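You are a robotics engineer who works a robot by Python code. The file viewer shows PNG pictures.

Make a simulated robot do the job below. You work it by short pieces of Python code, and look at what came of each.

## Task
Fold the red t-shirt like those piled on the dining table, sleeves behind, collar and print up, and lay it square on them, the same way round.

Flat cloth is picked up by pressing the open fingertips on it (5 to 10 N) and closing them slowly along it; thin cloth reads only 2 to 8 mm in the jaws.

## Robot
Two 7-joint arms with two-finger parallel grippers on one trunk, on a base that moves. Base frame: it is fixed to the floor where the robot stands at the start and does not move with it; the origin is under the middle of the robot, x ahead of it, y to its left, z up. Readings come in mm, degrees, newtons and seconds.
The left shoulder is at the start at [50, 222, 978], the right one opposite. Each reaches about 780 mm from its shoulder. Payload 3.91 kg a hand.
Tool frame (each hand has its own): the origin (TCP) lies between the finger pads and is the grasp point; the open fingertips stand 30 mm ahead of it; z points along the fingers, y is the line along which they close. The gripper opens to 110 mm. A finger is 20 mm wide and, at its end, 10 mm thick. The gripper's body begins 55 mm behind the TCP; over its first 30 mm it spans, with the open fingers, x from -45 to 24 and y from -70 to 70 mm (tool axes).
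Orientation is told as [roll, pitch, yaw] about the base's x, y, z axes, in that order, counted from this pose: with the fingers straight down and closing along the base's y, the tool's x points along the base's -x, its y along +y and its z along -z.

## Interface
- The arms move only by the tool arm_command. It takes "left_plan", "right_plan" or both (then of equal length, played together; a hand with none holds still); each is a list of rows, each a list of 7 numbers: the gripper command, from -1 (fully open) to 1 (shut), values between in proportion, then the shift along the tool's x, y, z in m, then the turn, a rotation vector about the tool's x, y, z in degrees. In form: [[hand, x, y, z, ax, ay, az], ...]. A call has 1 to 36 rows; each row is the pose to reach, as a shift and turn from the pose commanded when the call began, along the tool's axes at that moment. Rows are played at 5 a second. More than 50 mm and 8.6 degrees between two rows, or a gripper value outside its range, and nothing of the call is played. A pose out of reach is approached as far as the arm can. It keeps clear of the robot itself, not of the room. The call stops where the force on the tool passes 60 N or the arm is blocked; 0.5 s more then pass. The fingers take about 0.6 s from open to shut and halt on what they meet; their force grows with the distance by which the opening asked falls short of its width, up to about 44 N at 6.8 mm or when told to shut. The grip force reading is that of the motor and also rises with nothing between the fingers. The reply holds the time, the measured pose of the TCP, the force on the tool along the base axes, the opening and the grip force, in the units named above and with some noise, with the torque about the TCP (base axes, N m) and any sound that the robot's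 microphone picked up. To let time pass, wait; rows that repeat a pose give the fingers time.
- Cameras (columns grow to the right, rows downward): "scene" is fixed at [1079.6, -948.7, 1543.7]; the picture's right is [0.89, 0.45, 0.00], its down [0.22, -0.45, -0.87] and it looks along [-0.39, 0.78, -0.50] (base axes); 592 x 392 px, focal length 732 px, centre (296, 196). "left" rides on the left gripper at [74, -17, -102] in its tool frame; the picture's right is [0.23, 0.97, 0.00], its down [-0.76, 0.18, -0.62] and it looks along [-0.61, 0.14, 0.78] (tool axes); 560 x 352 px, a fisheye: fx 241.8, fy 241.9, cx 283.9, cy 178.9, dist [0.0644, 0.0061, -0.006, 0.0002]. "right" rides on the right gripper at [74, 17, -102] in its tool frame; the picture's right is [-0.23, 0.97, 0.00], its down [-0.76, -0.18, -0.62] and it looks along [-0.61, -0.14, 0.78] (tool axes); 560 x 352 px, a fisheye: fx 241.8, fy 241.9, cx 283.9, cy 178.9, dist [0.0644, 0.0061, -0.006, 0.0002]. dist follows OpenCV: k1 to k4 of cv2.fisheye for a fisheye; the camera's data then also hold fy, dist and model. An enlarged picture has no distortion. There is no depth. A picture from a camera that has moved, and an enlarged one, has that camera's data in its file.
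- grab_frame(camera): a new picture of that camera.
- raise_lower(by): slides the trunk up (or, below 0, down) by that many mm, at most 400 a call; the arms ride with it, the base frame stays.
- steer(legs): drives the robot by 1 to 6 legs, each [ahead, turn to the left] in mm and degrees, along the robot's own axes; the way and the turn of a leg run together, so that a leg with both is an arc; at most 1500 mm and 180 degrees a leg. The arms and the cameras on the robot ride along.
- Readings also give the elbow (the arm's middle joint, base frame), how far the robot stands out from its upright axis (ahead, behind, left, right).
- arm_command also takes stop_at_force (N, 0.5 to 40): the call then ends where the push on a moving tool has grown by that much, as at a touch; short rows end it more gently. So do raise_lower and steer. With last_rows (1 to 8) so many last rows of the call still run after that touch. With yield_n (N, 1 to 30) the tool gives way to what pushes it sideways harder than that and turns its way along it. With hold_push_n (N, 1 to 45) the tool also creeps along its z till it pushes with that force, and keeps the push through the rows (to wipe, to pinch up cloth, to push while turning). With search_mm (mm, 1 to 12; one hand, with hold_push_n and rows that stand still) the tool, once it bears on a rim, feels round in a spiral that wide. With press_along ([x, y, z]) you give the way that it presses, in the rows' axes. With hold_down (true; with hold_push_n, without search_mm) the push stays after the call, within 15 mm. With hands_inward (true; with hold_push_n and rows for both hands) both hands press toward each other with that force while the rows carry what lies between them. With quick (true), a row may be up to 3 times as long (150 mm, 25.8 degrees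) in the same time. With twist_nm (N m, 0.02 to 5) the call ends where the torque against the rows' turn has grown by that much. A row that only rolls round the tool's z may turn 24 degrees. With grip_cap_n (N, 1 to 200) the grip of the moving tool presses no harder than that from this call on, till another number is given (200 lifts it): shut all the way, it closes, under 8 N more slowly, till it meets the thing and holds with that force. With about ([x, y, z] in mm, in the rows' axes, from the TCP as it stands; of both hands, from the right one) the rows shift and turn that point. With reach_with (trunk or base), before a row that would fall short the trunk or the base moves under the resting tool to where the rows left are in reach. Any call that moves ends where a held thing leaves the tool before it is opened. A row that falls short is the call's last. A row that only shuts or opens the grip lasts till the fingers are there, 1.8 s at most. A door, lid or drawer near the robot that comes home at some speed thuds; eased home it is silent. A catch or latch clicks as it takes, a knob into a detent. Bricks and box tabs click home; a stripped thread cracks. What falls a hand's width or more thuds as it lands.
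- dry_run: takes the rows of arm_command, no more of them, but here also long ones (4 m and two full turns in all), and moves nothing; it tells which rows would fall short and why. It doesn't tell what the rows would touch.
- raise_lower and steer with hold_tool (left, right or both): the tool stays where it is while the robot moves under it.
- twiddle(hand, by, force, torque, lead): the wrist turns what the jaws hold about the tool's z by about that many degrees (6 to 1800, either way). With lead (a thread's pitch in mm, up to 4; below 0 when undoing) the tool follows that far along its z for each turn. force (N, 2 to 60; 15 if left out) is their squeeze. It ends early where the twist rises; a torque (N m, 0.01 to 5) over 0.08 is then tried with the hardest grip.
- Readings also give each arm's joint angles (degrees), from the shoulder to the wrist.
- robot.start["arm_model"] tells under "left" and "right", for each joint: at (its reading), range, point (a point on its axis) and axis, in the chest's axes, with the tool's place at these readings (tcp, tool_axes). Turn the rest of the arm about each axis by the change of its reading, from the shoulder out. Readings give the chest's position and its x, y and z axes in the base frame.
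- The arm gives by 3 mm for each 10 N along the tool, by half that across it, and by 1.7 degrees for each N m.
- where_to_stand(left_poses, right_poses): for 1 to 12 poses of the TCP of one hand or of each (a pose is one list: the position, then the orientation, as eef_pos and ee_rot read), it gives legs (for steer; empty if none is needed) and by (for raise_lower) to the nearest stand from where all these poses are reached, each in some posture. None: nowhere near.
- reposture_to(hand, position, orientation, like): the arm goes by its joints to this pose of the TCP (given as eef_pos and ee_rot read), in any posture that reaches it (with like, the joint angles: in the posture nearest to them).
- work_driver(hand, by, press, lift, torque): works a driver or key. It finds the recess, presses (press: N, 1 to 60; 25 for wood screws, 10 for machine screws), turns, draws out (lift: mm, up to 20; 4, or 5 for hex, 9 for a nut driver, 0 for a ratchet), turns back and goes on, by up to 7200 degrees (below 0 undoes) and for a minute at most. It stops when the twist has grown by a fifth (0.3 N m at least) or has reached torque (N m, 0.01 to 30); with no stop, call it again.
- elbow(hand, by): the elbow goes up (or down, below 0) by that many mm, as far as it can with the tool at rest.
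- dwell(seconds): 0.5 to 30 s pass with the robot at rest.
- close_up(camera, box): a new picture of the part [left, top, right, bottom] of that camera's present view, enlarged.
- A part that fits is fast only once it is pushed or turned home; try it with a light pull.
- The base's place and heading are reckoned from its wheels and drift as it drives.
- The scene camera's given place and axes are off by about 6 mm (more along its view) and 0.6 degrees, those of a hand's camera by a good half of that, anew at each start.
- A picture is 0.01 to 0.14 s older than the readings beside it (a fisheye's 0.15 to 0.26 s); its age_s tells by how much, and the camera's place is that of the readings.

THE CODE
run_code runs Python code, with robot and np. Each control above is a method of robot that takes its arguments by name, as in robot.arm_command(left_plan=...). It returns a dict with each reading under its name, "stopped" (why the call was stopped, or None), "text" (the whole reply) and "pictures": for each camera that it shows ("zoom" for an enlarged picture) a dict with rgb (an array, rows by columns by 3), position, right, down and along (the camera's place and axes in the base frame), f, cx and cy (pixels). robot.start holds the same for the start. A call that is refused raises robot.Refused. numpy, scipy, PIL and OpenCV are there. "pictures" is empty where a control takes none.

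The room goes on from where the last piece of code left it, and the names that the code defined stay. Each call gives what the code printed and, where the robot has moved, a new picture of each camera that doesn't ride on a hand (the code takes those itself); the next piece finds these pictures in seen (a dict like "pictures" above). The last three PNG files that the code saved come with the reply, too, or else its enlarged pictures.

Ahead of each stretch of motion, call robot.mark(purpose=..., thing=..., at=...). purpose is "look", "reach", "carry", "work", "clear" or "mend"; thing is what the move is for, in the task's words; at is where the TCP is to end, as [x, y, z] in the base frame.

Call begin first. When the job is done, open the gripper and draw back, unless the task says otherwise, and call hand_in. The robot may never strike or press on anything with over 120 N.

Request:
begin()

```text
The code runs in /workdir/runs/start0.
t: 0.0
left_eef_pos: [304.5, 155.6, 1087.1]
left_ee_rot: [0.1, 0.0, 0.0]
left_contact_force: [0.0, 0.0, 0.0]
left_moment: [0.0, 0.0, 0.0]
left_finger_gap: 109.9
left_finger_force: 0.1
left_joint angles: [156.9, 37.7, -112.5, 102.3, -36.2, 102.0, -120.3]
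left_elbow: [154.0, 390.0, 1202.0]
right_eef_pos: [356.2, -189.1, 1023.2]
right_ee_rot: [0.0, 0.0, 0.0]
right_contact_force: [0.0, 0.0, 0.0]
right_moment: [0.0, 0.0, 0.0]
right_finger_gap: 109.9
right_finger_force: 0.1
right_joint angles: [144.8, 44.2, -112.2, 105.1, -49.2, 98.4, -123.7]
right_elbow: [187.0, -416.0, 1158.0]
trunk travel left (down, up): [-220.0, 263.0]
robot x, y, heading: [-3.9, -0.1, 0.1]
stands out: [400.0, 290.0, 460.0, 490.0]
chest position: [-0.0, 0.0, 977.6]
chest axes: [[1.0, 0.0, 0.0], [0.0, 1.0, 0.0], [0.0, 0.0, 1.0]]
at 0 s; pictures: scene
```

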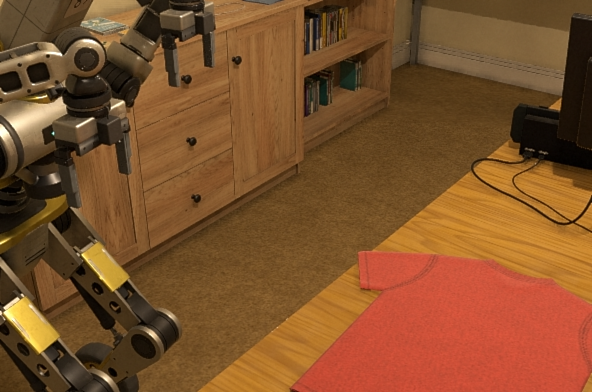

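```python
from PIL import Image
import json
print({k:v for k,v in robot.start.items() if k not in ('pictures','text')})
def save(p,name,scale=1):
    im=Image.fromarray(np.asarray(p['rgb']).astype(np.uint8))
    if scale!=1: im=im.resize((int(im.width*scale),int(im.height*scale)),Image.LANCZOS)
    im.save(name)
P={}
for c in ['left','right','scene']:
    r=robot.grab_frame(camera=c)
    p=r['pictures'][c]; P[c]=p
    print(c,{k:v for k,v in p.items() if k!='rgb'})
    save(p,c+'.png',2)
```

```text
{'stopped': None, 't': 0.0, 'left_eef_pos': [304.5, 155.6, 1087.1], 'left_ee_rot': [0.1, 0.0, 0.0], 'left_contact_force': [0.0, 0.0, 0.0], 'left_moment': [0.0, 0.0, 0.0], 'left_finger_gap': 109.9, 'left_finger_force': 0.1, 'left_joint angles': [156.9, 37.7, -112.5, 102.3, -36.2, 102.0, -120.3], 'left_elbow': [154.0, 390.0, 1202.0], 'right_eef_pos': [356.2, -189.1, 1023.2], 'right_ee_rot': [0.0, 0.0, 0.0], 'right_contact_force': [0.0, 0.0, 0.0], 'right_moment': [0.0, 0.0, 0.0], 'right_finger_gap': 109.9, 'right_finger_force': 0.1, 'right_joint angles': [144.8, 44.2, -112.2, 105.1, -49.2, 98.4, -123.7], 'right_elbow': [187.0, -416.0, 1158.0], 'trunk travel left (down, up)': [-220.0, 263.0], 'robot x, y, heading': [-3.9, -0.1, 0.1], 'stands out': [400.0, 290.0, 460.0, 490.0], 'chest position': [-0.0, 0.0, 977.6], 'chest axes': [[1.0, 0.0, 0.0], [0.0, 1.0, 0.0], [0.0, 0.0, 1.0]], 'arm_model': {'left': {'at': [156.93, 37.68, -112.48, 102.27, -36.21, 102.03, -120.3], 'range': [[-66.0, 170.0], [-23.0, 147.0], [-147.0, 147.0], [2.0, 144.0], [-164.0, 164.0], [-115.0, 115.0], [-172.0, 172.0]], 'point': [[50.0, 157.8, 0.0], [50.0, 222.2, 0.0], [77.7, 276.8, 65.0], [153.7, 389.5, 224.1], [207.8, 320.6, 258.9], [304.5, 155.2, 299.4], [304.5, 155.3, 244.4]], 'axis': [[0.0, -1.0, 0.0], [-0.9201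, 0.0, 0.3918], [-0.3101, -0.6113, -0.7281], [0.7586, 0.3026, -0.5771], [-0.4941, 0.8445, -0.2067], [0.863, 0.5052, 0.0011], [0.0, -0.0021, 1.0]], 'slides': [False, False, False, False, False, False, False], 'tcp': [304.5, 155.6, 109.4], 'tool_axes': [[-1.0, -0.0008, 0.0], [-0.0008, 1.0, 0.0021], [0.0, 0.0021, -1.0]]}, 'right': {'at': [144.8, 44.16, -112.18, 105.15, -49.18, 98.37, -123.67], 'range': [[-66.0, 170.0], [-23.0, 147.0], [-147.0, 147.0], [2.0, 144.0], [-164.0, 164.0], [-115.0, 115.0], [-172.0, 172.0]], 'point': [[50.0, -157.8, 0.0], [50.0, -222.2, 0.0], [86.9, -284.4, 52.3], [186.7, -416.3, 180.7], [248.8, -350.4, 207.0], [356.2, -189.1, 235.5], [356.2, -189.1, 180.5]], 'axis': [[0.0, -1.0, 0.0], [0.8172, 0.0, -0.5764], [0.4135, -0.6966, 0.5863], [-0.6051, 0.2708, 0.7486], [0.5486, 0.8233, 0.1456], [-0.8322, 0.5545, -0.0001], [0.0001, -0.0001, -1.0]], 'slides': [False, False, False, False, False, False, False], 'tcp': [356.2, -189.1, 45.5], 'tool_axes': [[-1.0, 0.0002, -0.0001], [0.0002, 1.0, -0.0001], [0.0001, -0.0001, -1.0]]}}}
left {'position': array([ 231.1,  137.1, 1188.3]), 'right': array([-0.2297,  0.9733,  0.0022]), 'down': array([0.7614, 0.1783, 0.6233]), 'along': array([ 0.6062,  0.1448, -0.782 ]), 'f': 241.8, 'cx': 283.9, 'cy': 178.9, 'fy': 241.9, 'dist': array([ 0.0644,  0.0061, -0.006 ,  0.0002]), 'model': 'fisheye', 'age_s': 0.176}
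right {'position': array([ 282.3, -172.4, 1125.3]), 'right': array([ 2.258e-01,  9.742e-01, -3.000e-04]), 'down': array([ 0.7621, -0.1765,  0.6229]), 'along': array([ 0.6068, -0.141 , -0.7823]), 'f': 241.8, 'cx': 283.9, 'cy': 178.9, 'fy': 241.9, 'dist': array([ 0.0644,  0.0061, -0.006 ,  0.0002]), 'model': 'fisheye', 'age_s': 0.224}
scene {'position': array([1079.6, -948.7, 1543.7]), 'right': array([0.8945, 0.4471, 0.    ]), 'down': array([ 0.2225, -0.4452, -0.8673]), 'along': array([-0.3878,  0.7758, -0.4977]), 'f': 731.5, 'cx': 296.0, 'cy': 196.0, 'age_s': 0.083}
at 0 s; pictures: left.png, right.png, scene.png
```

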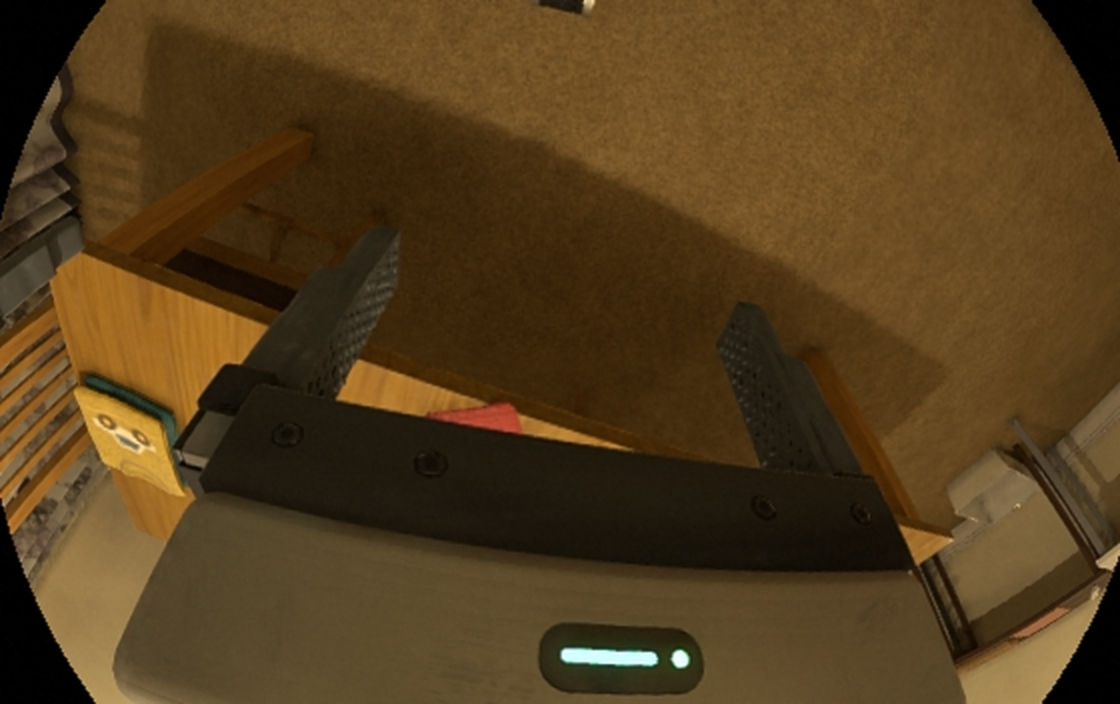

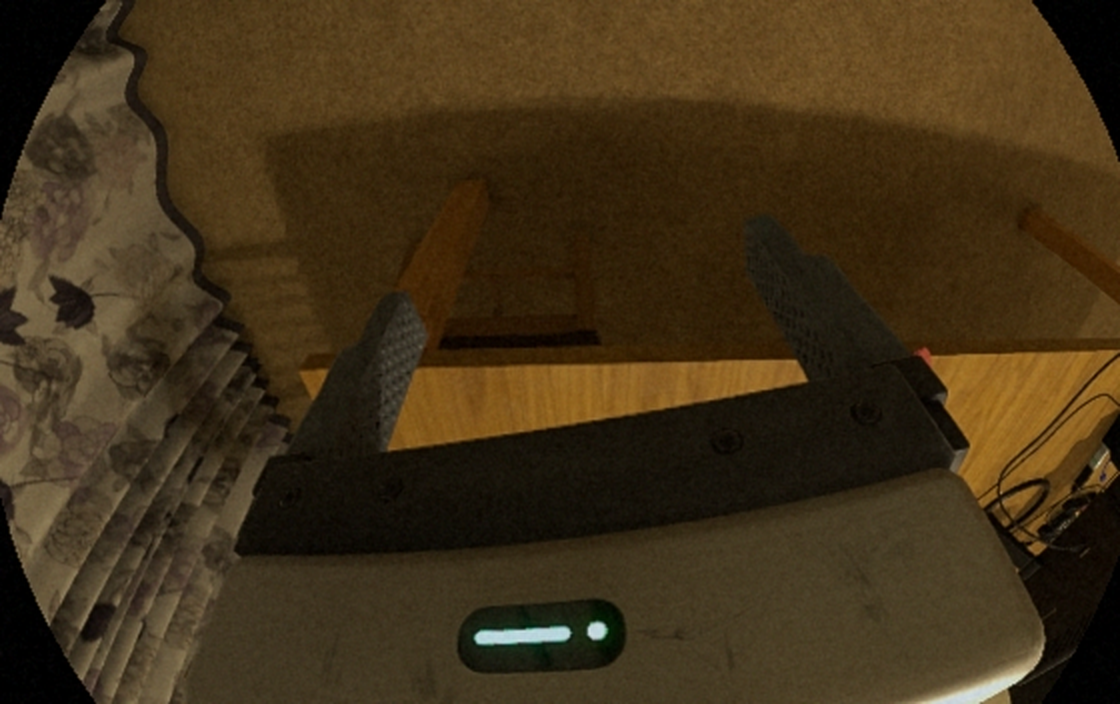

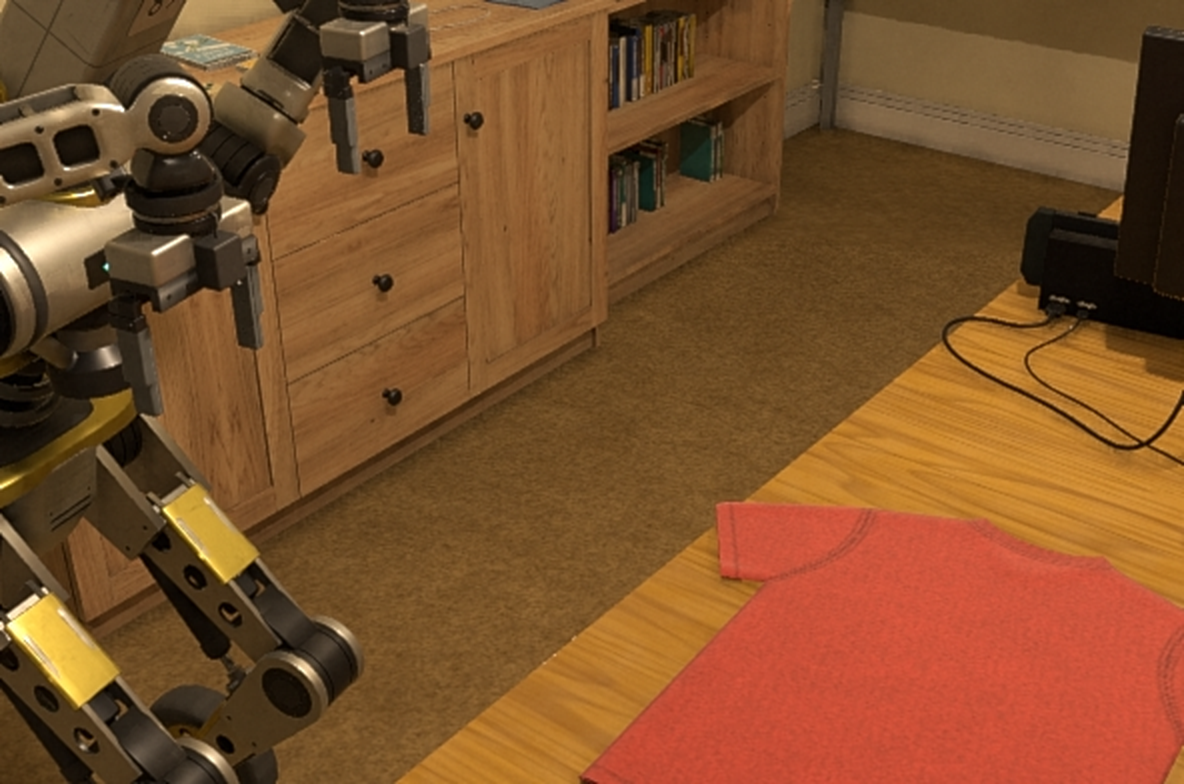

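```python
import cv2
from scipy.spatial.transform import Rotation as Rot
def ray(p,u,v):
    f=p['f'];fy=p.get('fy',f)
    x=(u-p['cx'])/f;y=(v-p['cy'])/fy
    if p.get('model')=='fisheye':
        td=np.hypot(x,y);k=p['dist'];t=td
        for _ in range(20):
            t=t-(t*(1+k[0]*t**2+k[1]*t**4+k[2]*t**6+k[3]*t**8)-td)/(1+3*k[0]*t**2+5*k[1]*t**4+7*k[2]*t**6+9*k[3]*t**8)
        s=np.sin(t)/max(td,1e-9); d=np.array([x*s,y*s,np.cos(t)])
    else: d=np.array([x,y,1.]);d/=np.linalg.norm(d)
    d=d[0]*np.array(p['right'])+d[1]*np.array(p['down'])+d[2]*np.array(p['along'])
    return np.array(p['position'],float),d/np.linalg.norm(d)
def onz(p,u,v,z):
    o,d=ray(p,u,v); return o+d*(z-o[2])/d[2]
def proj(p,X):
    X=np.asarray(X,float)-np.array(p['position'])
    x=X@np.array(p['right']);y=X@np.array(p['down']);z=X@np.array(p['along'])
    f=p['f'];fy=p.get('fy',f)
    if p.get('model')=='fisheye':
        r=np.hypot(x,y);t=np.arctan2(r,z);k=p['dist']
        td=t*(1+k[0]*t**2+k[1]*t**4+k[2]*t**6+k[3]*t**8)
        s=td/np.maximum(r,1e-9)
        u=p['cx']+f*x*s;v=p['cy']+fy*y*s
        u=np.where(t>1.55,-1e4,u)
        return np.stack([u,v],-1)
    u=np.where(z>0,p['cx']+f*x/z,-1e4)
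    return np.stack([u,p['cy']+fy*y/z],-1)
def tri(obs):
    A=np.zeros((3,3));b=np.zeros(3)
    rs=[ray(*o) for o in obs]
    for o,d in rs:
        M=np.eye(3)-np.outer(d,d);A+=M;b+=M@o
    X=np.linalg.solve(A,b)
    return X,[np.linalg.norm(np.cross(X-o,d)) for o,d in rs]
def ortho(p,z,xr,yr,res=1.0,grid=100,name=None,pts=None):
    # picture: up=+x, left=+y
    xs=np.arange(xr[1],xr[0],-res);ys=np.arange(yr[1],yr[0],-res)
    X,Y=np.meshgrid(xs,ys,indexing='ij')
    uv=proj(p,np.stack([X,Y,np.full_like(X,z)],-1)).astype(np.float32)
    im=cv2.remap(np.asarray(p['rgb']).astype(np.uint8),uv[...,0],uv[...,1],cv2.INTER_CUBIC)
    raw=im.copy()
    if grid:
        ov=im.copy()
        for x in range(int(np.ceil(xr[0]/grid)*grid),int(xr[1]),grid):
            r=int(round((xr[1]-x)/res));cv2.line(ov,(0,r),(im.shape[1],r),(255,255,255),1)
        for y in range(int(np.ceil(yr[0]/grid)*grid),int(yr[1]),grid):
            c=int(round((yr[1]-y)/res));cv2.line(ov,(c,0),(c,im.shape[0]),(255,255,255),1)
        im=cv2.addWeighted(ov,0.35,im,0.65,0)
        for x in range(int(np.ceil(xr[0]/grid)*grid),int(xr[1]),grid):
            r=int(round((xr[1]-x)/res));cv2.putText(im,str(x),(2,r-2),0,0.4,(0,255,255),1)
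        for y in range(int(np.ceil(yr[0]/grid)*grid),int(yr[1]),grid):
            c=int(round((yr[1]-y)/res));cv2.putText(im,str(y),(c+2,12),0,0.4,(0,255,255),1)
    if pts is not None:
        for q in pts: cv2.circle(im,(int(round((yr[1]-q[1])/res)),int(round((xr[1]-q[0])/res))),3,(0,0,255),-1)
    if name: Image.fromarray(im).save(name)
    return raw
print(tri([(P['scene'],359,252),(P['left'],256.5,202),(P['right'],461,174.5)]))
print(tri([(P['scene'],359,252),(P['left'],256.5,202)]))
print(tri([(P['scene'],361,289),(P['left'],214,206.5)]))
r=robot.close_up(camera='left',box=[10,160,130,270]); save(r['pictures']['zoom'],'z1.png'); Z1=r['pictures']['zoom']
print({k:v for k,v in Z1.items() if k!='rgb'},Z1['rgb'].shape)
r=robot.close_up(camera='scene',box=[280,220,592,392]); save(r['pictures']['zoom'],'z2.png'); Z2=r['pictures']['zoom']
r=robot.close_up(camera='left',box=[190,170,290,240]); save(r['pictures']['zoom'],'z3.png'); Z3=r['pictures']['zoom']
```

```text
(array([662.66486922, 166.08366576, 740.96701389]), [np.float64(3.347620345912025), np.float64(4.504935545877801), np.float64(1.2334816899654437)])
(array([662.95816563, 166.04637091, 741.72637725]), [np.float64(3.9102430481257917), np.float64(3.9102430481259733)])
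(array([710.36448643,  57.8574908 , 740.07504115]), [np.float64(2.6591470228810796), np.float64(2.6591470228811103)])
{'position': array([ 231.1,  137.1, 1188.3]), 'right': array([-0.2297,  0.9733,  0.0022]), 'down': array([0.7614, 0.1783, 0.6233]), 'along': array([ 0.6062,  0.1448, -0.782 ]), 'f': 472.8, 'cx': 898.6, 'cy': 159.5, 'age_s': 0.176} (560, 560, 3)
at 0 s; pictures: z1.png, z2.png, z3.png
```

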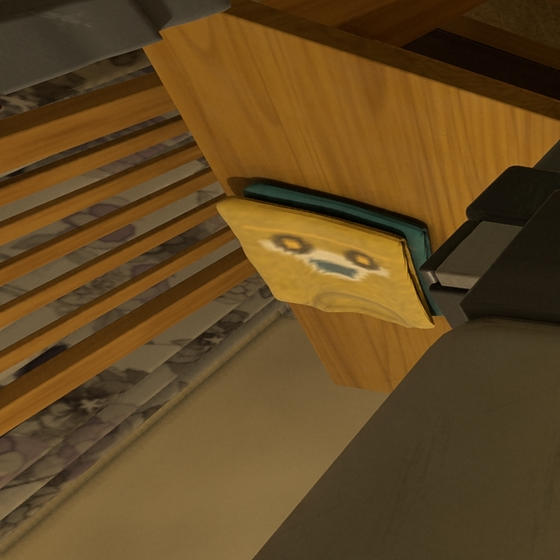

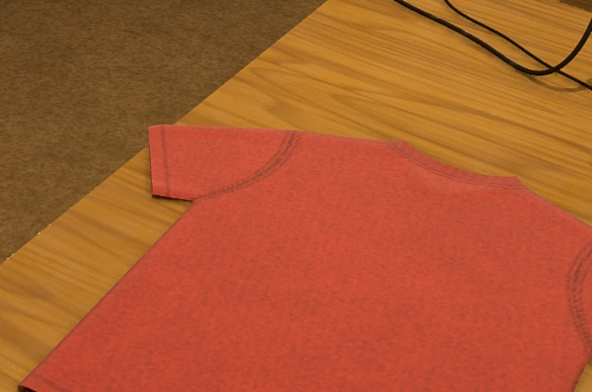

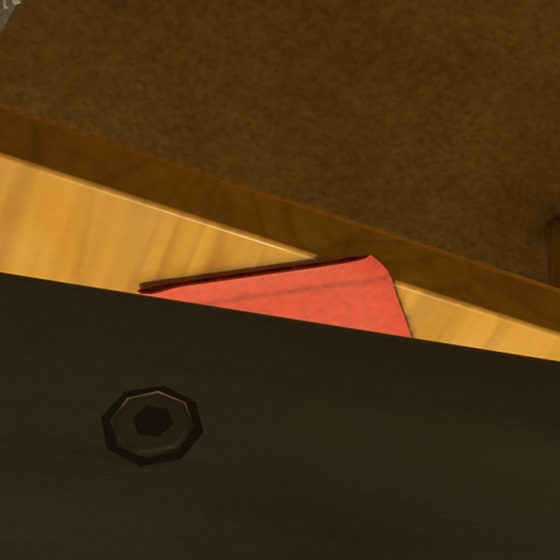

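```python
ortho(P['scene'],740,(550,1450),(-500,700),1.2,name='o1.png')
ortho(P['left'],760,(550,1700),(-1000,300),1.3,name='o2.png')
ortho(P['right'],738,(350,1500),(-1000,1200),2,name='o3.png');
```

```text
at 0 s; pictures: o1.png, o2.png, o3.png
```

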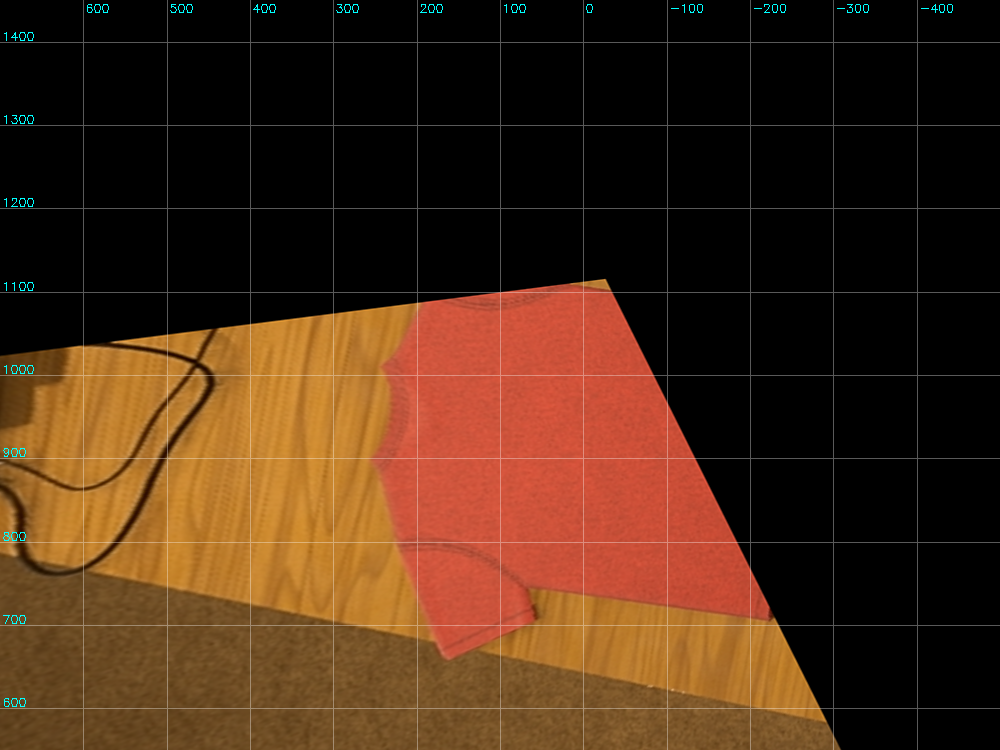

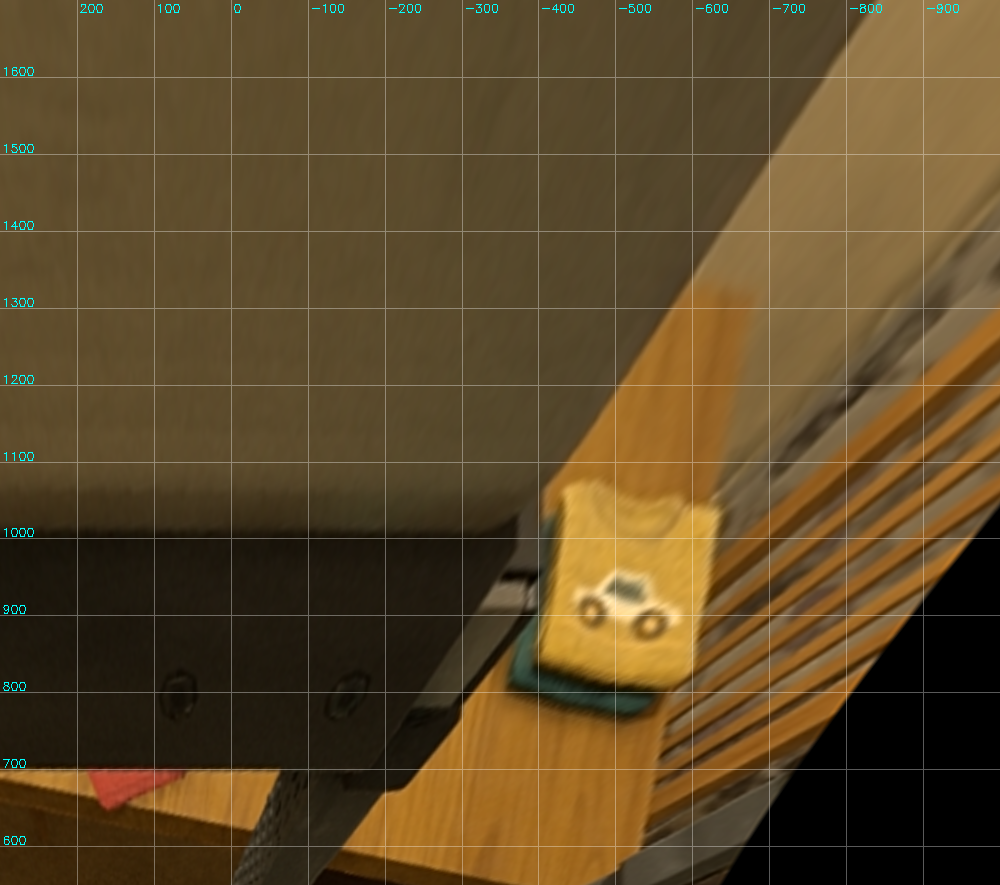

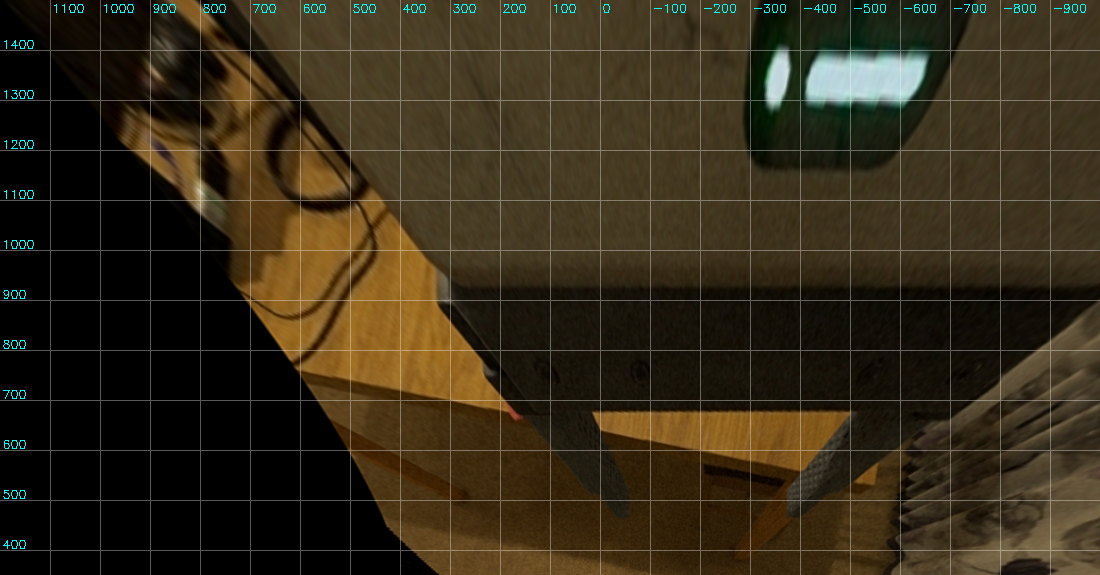

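```python
ortho(P['right'],0,(-400,1600),(-1500,1500),3,grid=200,name='o1.png')
ortho(P['left'],0,(-400,1600),(-1500,1500),3,grid=200,name='o2.png')
r=robot.close_up(camera='scene',box=[0,120,270,392]); save(r['pictures']['zoom'],'o3.png',1.5)
for nm,(u,v) in dict(knee=(158,331),kneefront=(181,325),wheel=(95,360),hipplate=(60,215),chest=(50,140)).items():
    o,d=ray(P['scene'],u,v)
    print(nm,[np.round(o+d*(y-o[1])/d[1]) for y in (-100,0,100,200,300)])
```

```text
knee [array([ 362., -100.,  627.]), array([277.,   0., 520.]), array([192., 100., 412.]), array([108., 200., 304.]), array([ 23., 300., 196.])]
kneefront [array([ 417., -100.,  663.]), array([339.,   0., 559.]), array([261., 100., 455.]), array([183., 200., 352.]), array([105., 300., 248.])]
wheel [array([ 184., -100.,  482.]), array([ 78.,   0., 357.]), array([-27., 100., 231.]), array([-133.,  200.,  106.]), array([-238.,  300.,  -19.])]
hipplate [array([ 162., -100.,  832.]), array([ 53.,   0., 748.]), array([-55., 100., 664.]), array([-163.,  200.,  580.]), array([-271.,  300.,  496.])]
chest [array([ 172., -100.,  989.]), array([ 65.,  -0., 923.]), array([-42., 100., 858.]), array([-149.,  200.,  792.]), array([-256.,  300.,  727.])]
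at 0 s; pictures: o1.png, o2.png, o3.png
```

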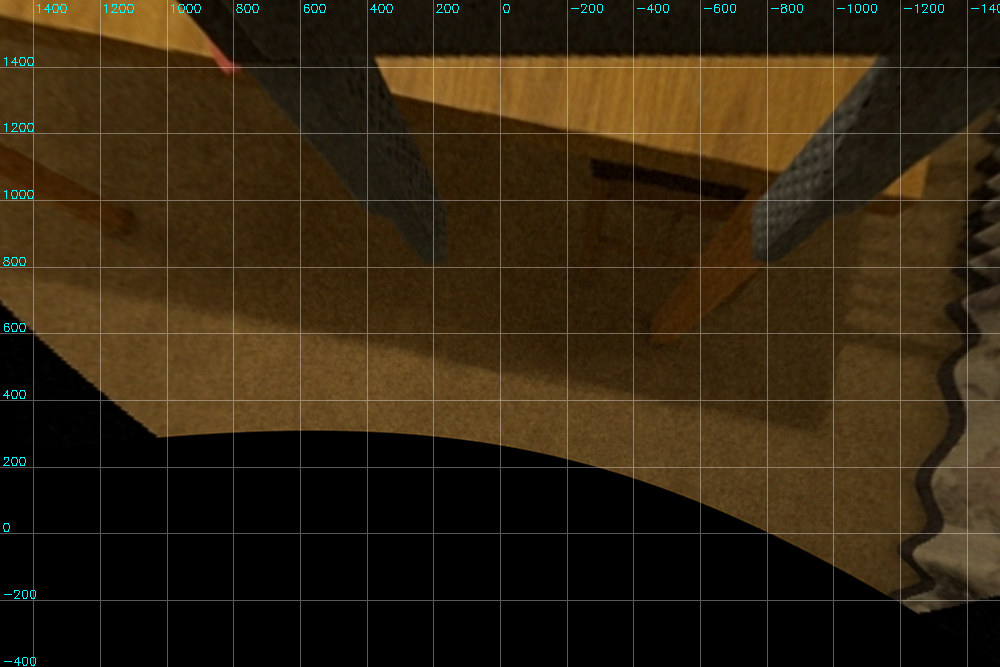

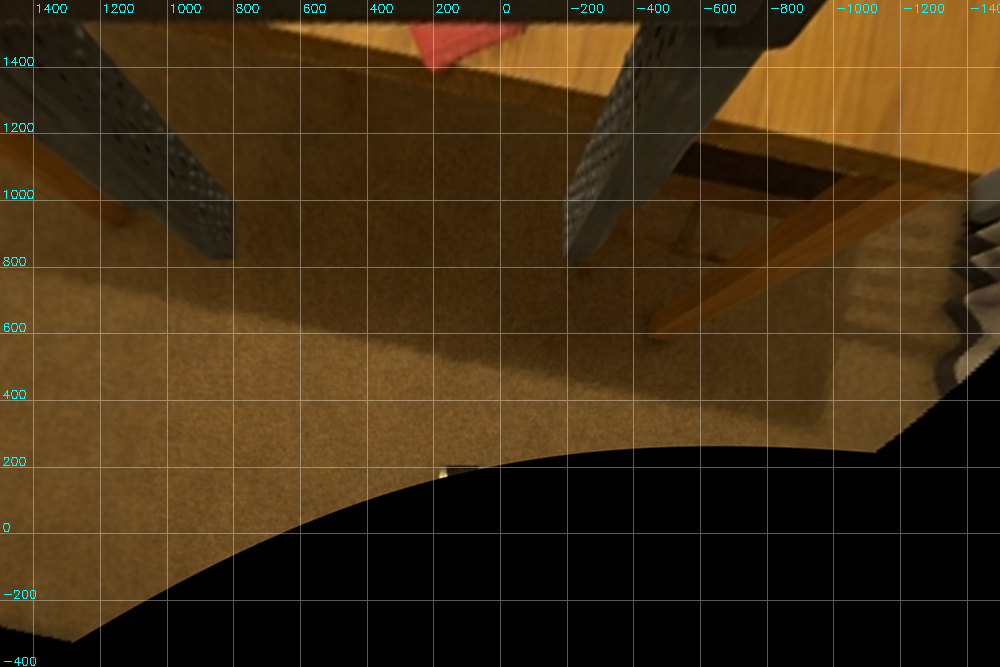

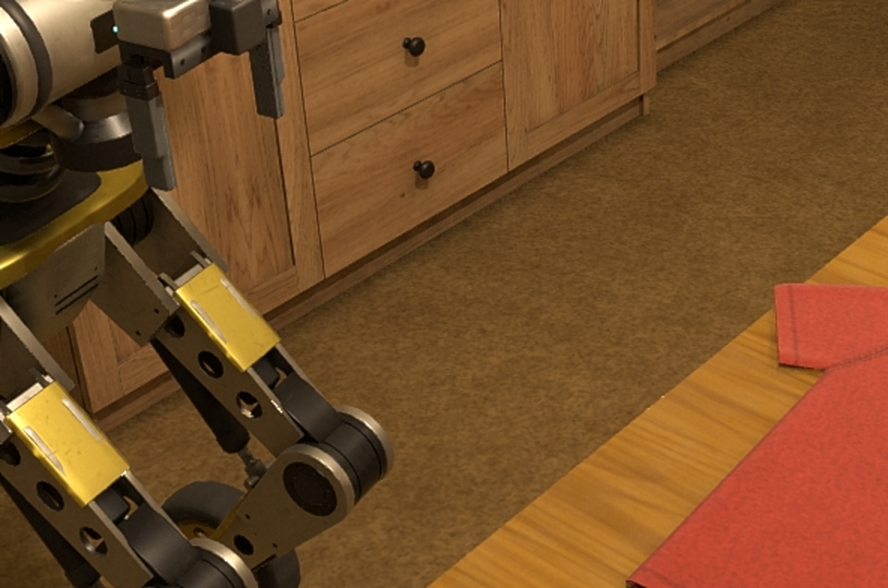

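```python
R0=np.diag([-1.,1.,-1.])
def Rof(rpy): return Rot.from_euler('xyz',rpy,degrees=True).as_matrix()@R0
def rpyof(R): return Rot.from_matrix(R@R0.T).as_euler('xyz',degrees=True)
AM=robot.start['arm_model']
def fk(h,q):
    m=AM[h];R=np.eye(3);t=np.zeros(3);pts=[]
    for i in range(7):
        a=np.array(m['axis'][i]);a/=np.linalg.norm(a);p=np.array(m['point'][i])
        pts.append(R@p+t)
        Ri=Rot.from_rotvec(a*np.radians(q[i]-m['at'][i])).as_matrix()
        t=t+R@(p-Ri@p);R=R@Ri
    return R@np.array(m['tcp'])+t,R@np.array(m['tool_axes']).T,pts
for h in('left','right'):
    _,_,pts=fk(h,AM[h]['at']);print(np.linalg.norm(pts[3]-pts[1]),np.linalg.norm(pts[5]-pts[3]))
for L,Rr in [([[700,140,768,0,0,-8],[1010,95,790,0,0,-8]],[[720,-205,768,0,0,-8],[880,-230,790,0,0,-8]]),
             ([[1190,75,764,0,-30,-8],[870,120,790,0,-50,-8]],[[1050,-255,764,0,-30,-8],[890,-230,790,0,-50,-8]]),
             ([[1190,75,768,0,0,-8]],[[1050,-255,768,0,0,-8]])]:
    r=robot.where_to_stand(left_poses=L,right_poses=Rr);print(r['text'])
print(Rof([0,-30,0]))
r=robot.close_up(camera='scene',box=[0,120,140,260]); save(r['pictures']['zoom'],'o3.png',1.5)
```

```text
298.2679835315886 288.62990143088086
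298.3524593496759 288.70942139112816
legs: [[0.0, 15.9], [546.0, 0.0], [0.0, -30.9]]
by: 0.0
legs: [[0.0, 8.1], [530.3, 0.0], [0.0, -23.1]]
by: 100.0
legs: None
by: None
[[-0.8660254  0.         0.5      ]
 [ 0.         1.         0.       ]
 [-0.5        0.        -0.8660254]]
at 0 s; pictures: scene, o3.png
```

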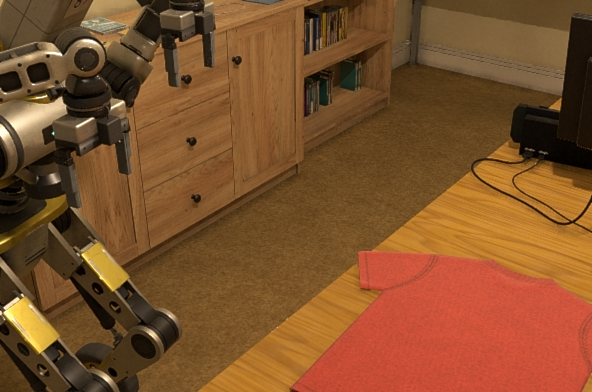

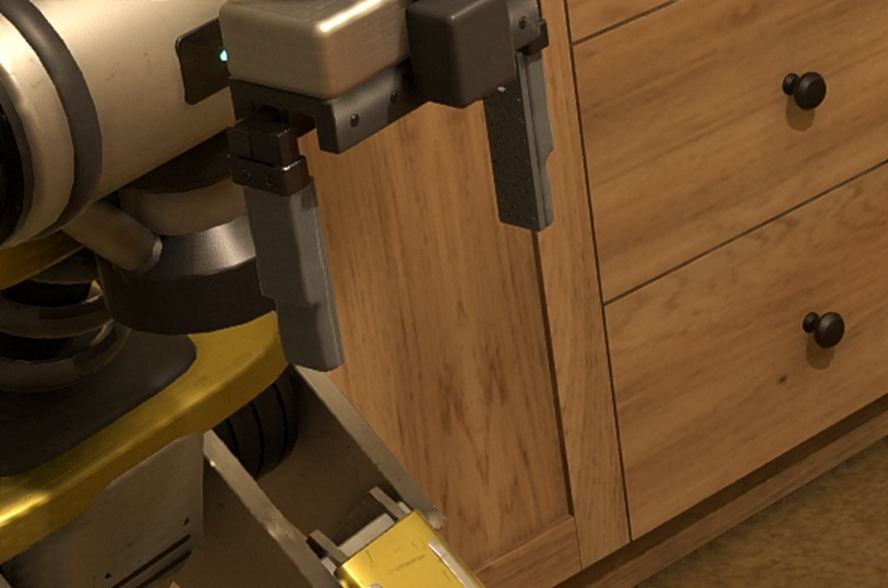

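```python
S=robot.start
def show(r,keys=None):
    global S
    S=r
    print('t',r.get('t'),'stopped',r.get('stopped'),'base',r.get('robot x, y, heading'),'chest',r.get('chest position'),'out',r.get('stands out'))
    for h in('left','right'):
        print(' ',h,r.get(h+'_eef_pos'),r.get(h+'_ee_rot'),'F',r.get(h+'_contact_force'),'gap',r.get(h+'_finger_gap'),r.get(h+'_finger_force'),'elb',r.get(h+'_elbow'),'q',r.get(h+'_joint angles'))
HIST=[]
def snap(cams=('left','right'),sv=True):
    d={}
    for c in cams:
        d[c]=robot.grab_frame(camera=c)['pictures'][c]
        if sv: save(d[c],c+'.png',2)
    HIST.append(d);return d
robot.mark(purpose='reach',thing='red t-shirt',at=[700,70,1087])
r=robot.steer(legs=[[410,-9]]);show(r);print(r['text'])
P1=snap()
```

```text
t 2.8 stopped None base [412.8, -31.1, -9.3] chest [413.9, -32.7, 977.6] out [400.0, 290.0, 460.0, 490.0]
  left [739.3, 72.3, 1087.0] [0.1, 0.0, -9.1] F [-0.6, 0.1, -0.4] gap 109.9 0.1 elb [628.0, 327.0, 1202.0] q [156.9, 37.7, -112.5, 102.3, -36.2, 102.0, -120.3]
  right [735.4, -276.2, 1023.1] [0.0, 0.0, -9.2] F [0.2, -0.2, 0.3] gap 109.9 0.1 elb [532.0, -473.0, 1158.0] q [144.8, 44.1, -112.2, 105.2, -49.2, 98.4, -123.7]
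t: 2.8
left_eef_pos: [739.3, 72.3, 1087.0]
left_ee_rot: [0.1, 0.0, -9.1]
left_contact_force: [-0.6, 0.1, -0.4]
left_moment: [0.05, -0.08, -0.23]
left_finger_gap: 109.9
left_finger_force: 0.1
left_joint angles: [156.9, 37.7, -112.5, 102.3, -36.2, 102.0, -120.3]
left_elbow: [628.0, 327.0, 1202.0]
right_eef_pos: [735.4, -276.2, 1023.1]
right_ee_rot: [0.0, 0.0, -9.2]
right_contact_force: [0.2, -0.2, 0.3]
right_moment: [0.16, -0.13, 0.12]
right_finger_gap: 109.9
right_finger_force: 0.1
right_joint angles: [144.8, 44.1, -112.2, 105.2, -49.2, 98.4, -123.7]
right_elbow: [532.0, -473.0, 1158.0]
trunk travel left (down, up): [-220.0, 263.0]
robot x, y, heading: [412.8, -31.1, -9.3]
stands out: [400.0, 290.0, 460.0, 490.0]
chest position: [413.9, -32.7, 977.6]
chest axes: [[0.9872, -0.1596, -0.0003], [0.1596, 0.9872, 0.0], [0.0003, 0.0, 1.0]]
at 3 s; pictures: scene, left.png, right.png
```

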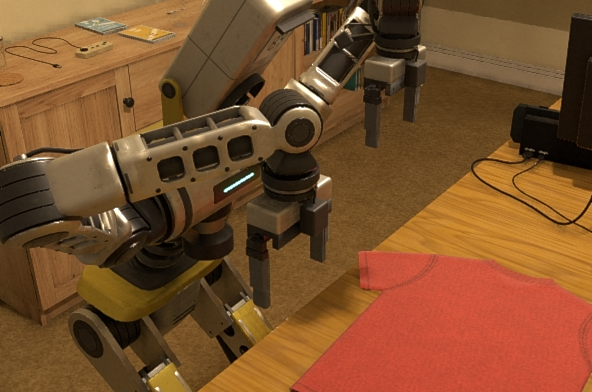

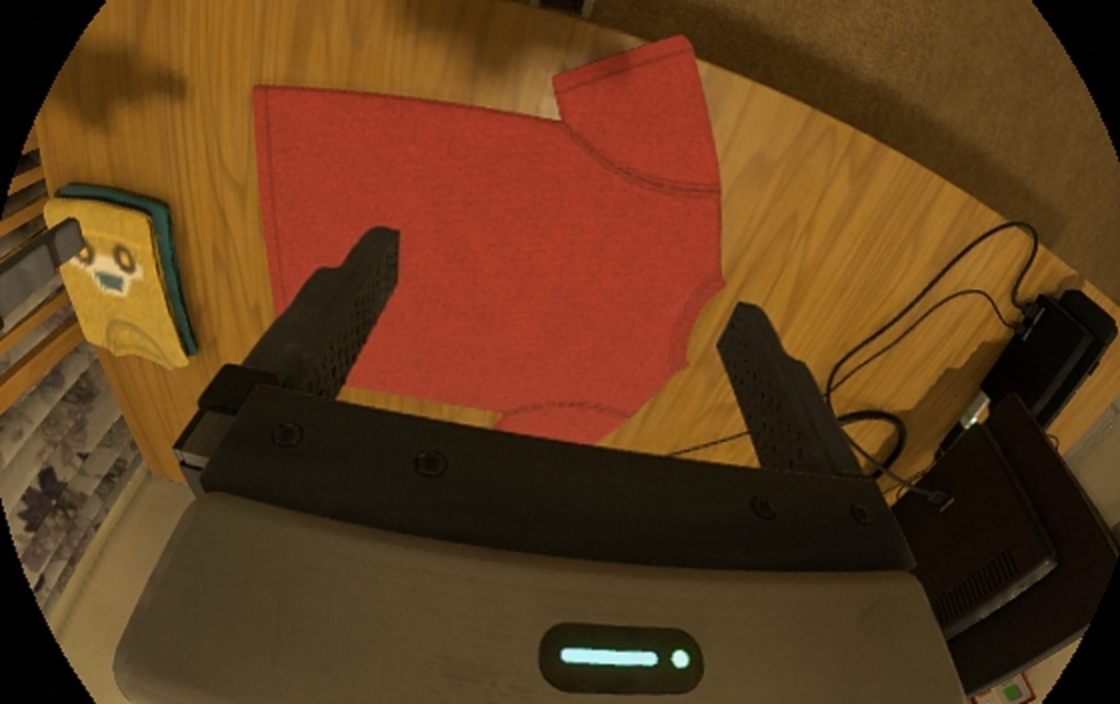

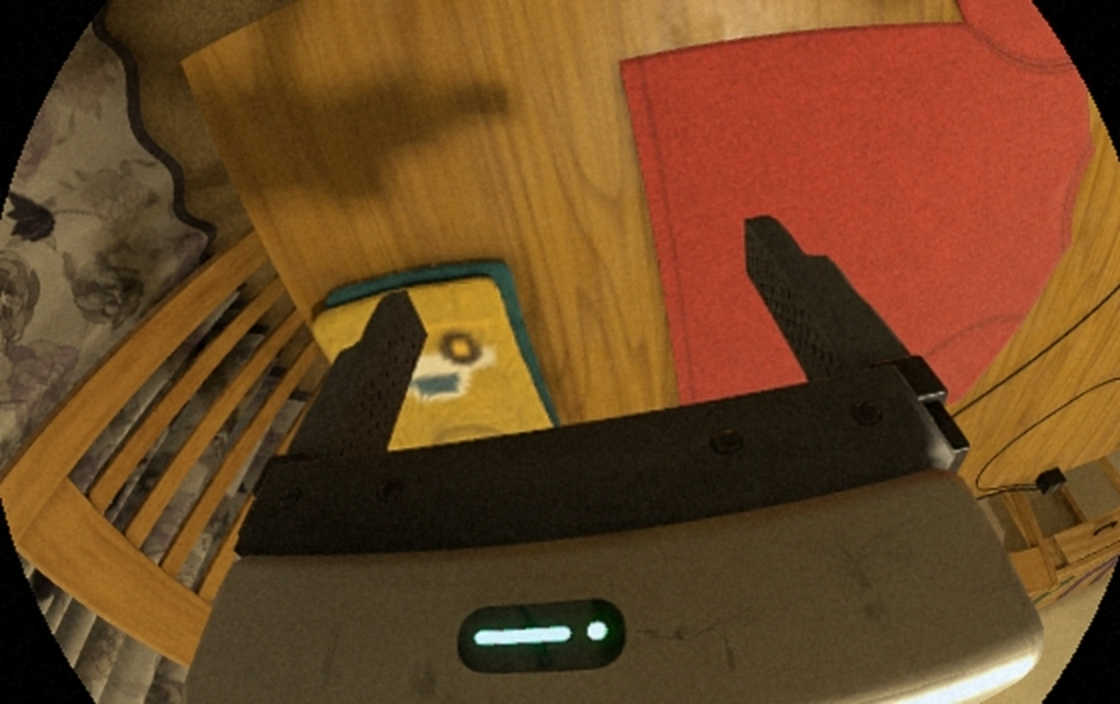

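```python
def zoom(c,box,name=None,sc=1):
    z=robot.close_up(camera=c,box=list(box))['pictures']['zoom']
    if name: save(z,name,sc)
    return z
ZL=zoom('left',[10,75,130,195],'z1.png',1.6)
ZR=zoom('right',[145,105,295,235],'z2.png',1.6)
ortho(P1['left'],740,(550,1300),(-700,400),1.0,grid=50,name='o1.png')
print('hem corner',tri([(P1['left'],127,43),(P1['right'],310,30.5)]))
print('armpit',tri([(P1['left'],281,60),(P1['right'],482,11)]))
print('car wheel',tri([(P1['left'],62,128.5),(P1['right'],230,173.5)]))
print('window',tri([(P1['left'],55.5,141),(P1['right'],218,192)]))
```

```text
hem corner (array([ 707.55724276, -223.34000263,  747.85180923]), [np.float64(3.2903689705697516), np.float64(3.2903689705695247)])
armpit (array([745.46934126,  67.75033212, 747.44737385]), [np.float64(2.7506242724506884), np.float64(2.7506242724508905)])
car wheel (array([ 873.90409142, -439.67218526,  777.69724871]), [np.float64(1.4539769066416985), np.float64(1.4539769066417627)])
window (array([ 910.29399345, -490.44512125,  771.37917006]), [np.float64(2.7206562314950444), np.float64(2.7206562314948197)])
at 3 s; pictures: z1.png, z2.png, o1.png
```

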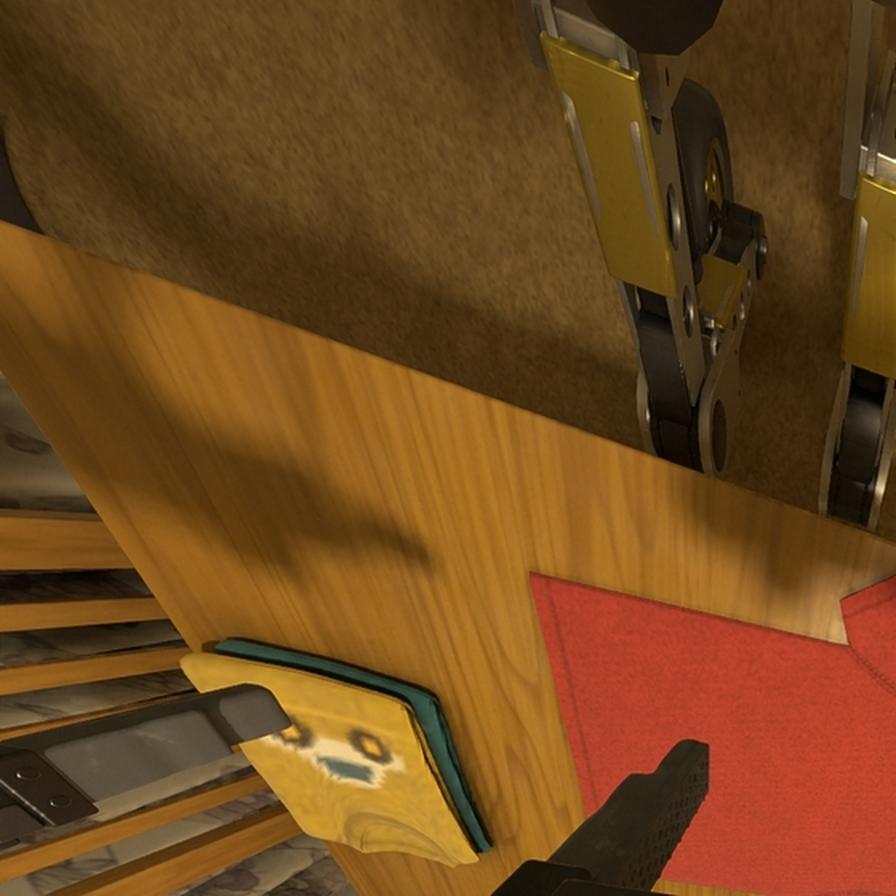

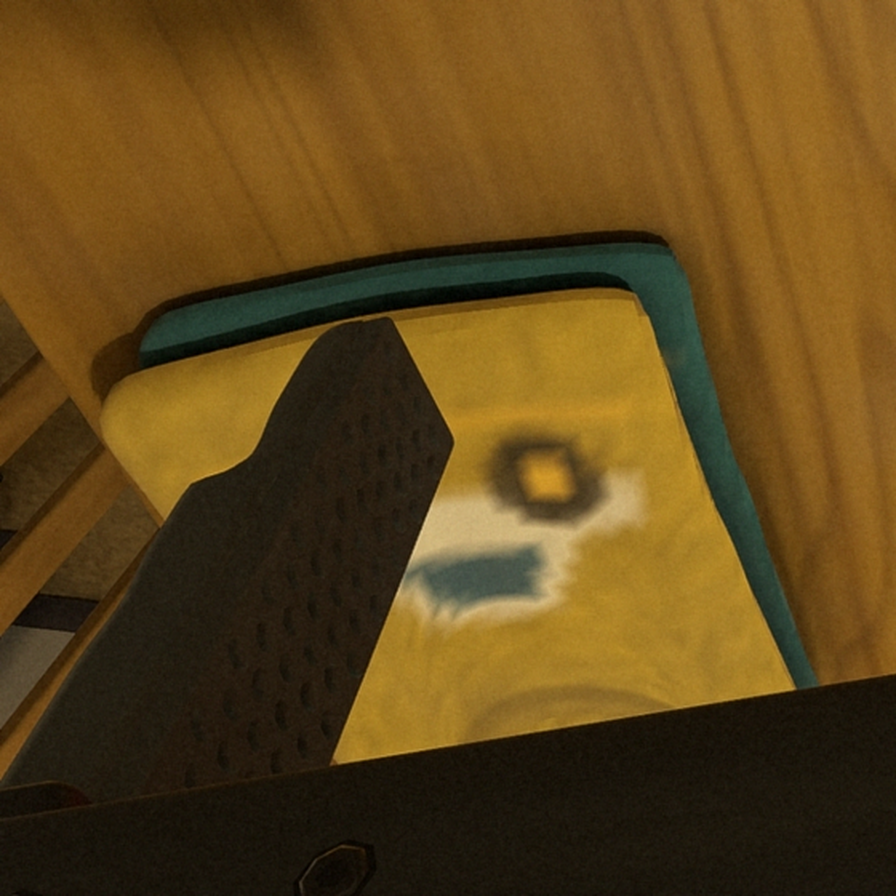

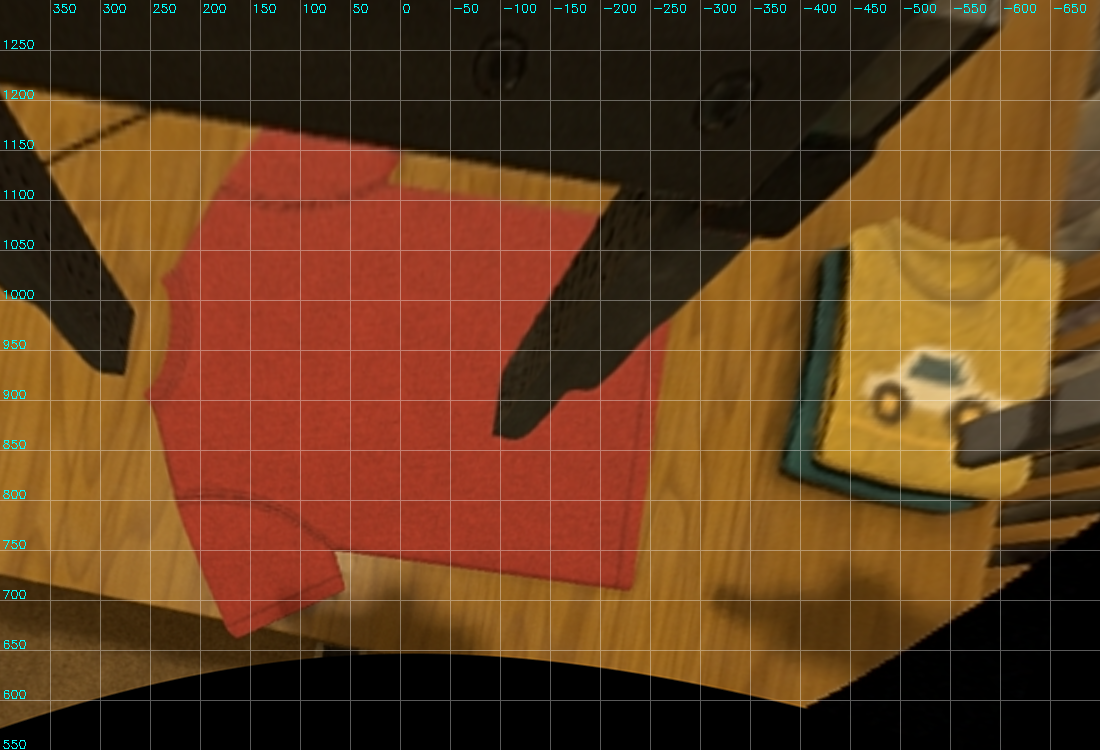

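```python
a=ortho(P1['left'],775,(740,1100),(-680,-320),0.6,grid=50,name='a.png')
b=ortho(P1['right'],775,(740,1100),(-680,-320),0.6,grid=50,name='b.png')
c=ortho(Z1,775,(740,1100),(-680,-320),0.6,grid=50,name='c.png')
d=ortho(ZL,775,(740,1100),(-680,-320),0.6,grid=50,name='d.png')
def tile(names,out,cols=2):
    ims=[Image.open(n) for n in names];w=max(i.width for i in ims);h=max(i.height for i in ims)
    rows=(len(ims)+cols-1)//cols
    T=Image.new('RGB',(w*cols,h*rows))
    for k,i in enumerate(ims):T.paste(i,((k%cols)*w,(k//cols)*h))
    T.save(out)
ZL2=zoom('left',[20,88,104,188])
ortho(ZL2,775,(740,1100),(-680,-320),0.6,grid=50,name='a.png')
ortho(ZR,775,(740,1100),(-680,-320),0.6,grid=50,name='b.png')
tile(['a.png','b.png','c.png','d.png'],'t1.png')
ortho(P1['left'],746,(620,1220),(-330,330),0.6,grid=50,name='o1.png')
ortho(P1['right'],746,(620,1220),(-330,330),0.6,grid=50,name='o2.png');
```

```text
at 3 s; pictures: t1.png, o1.png, o2.png
```

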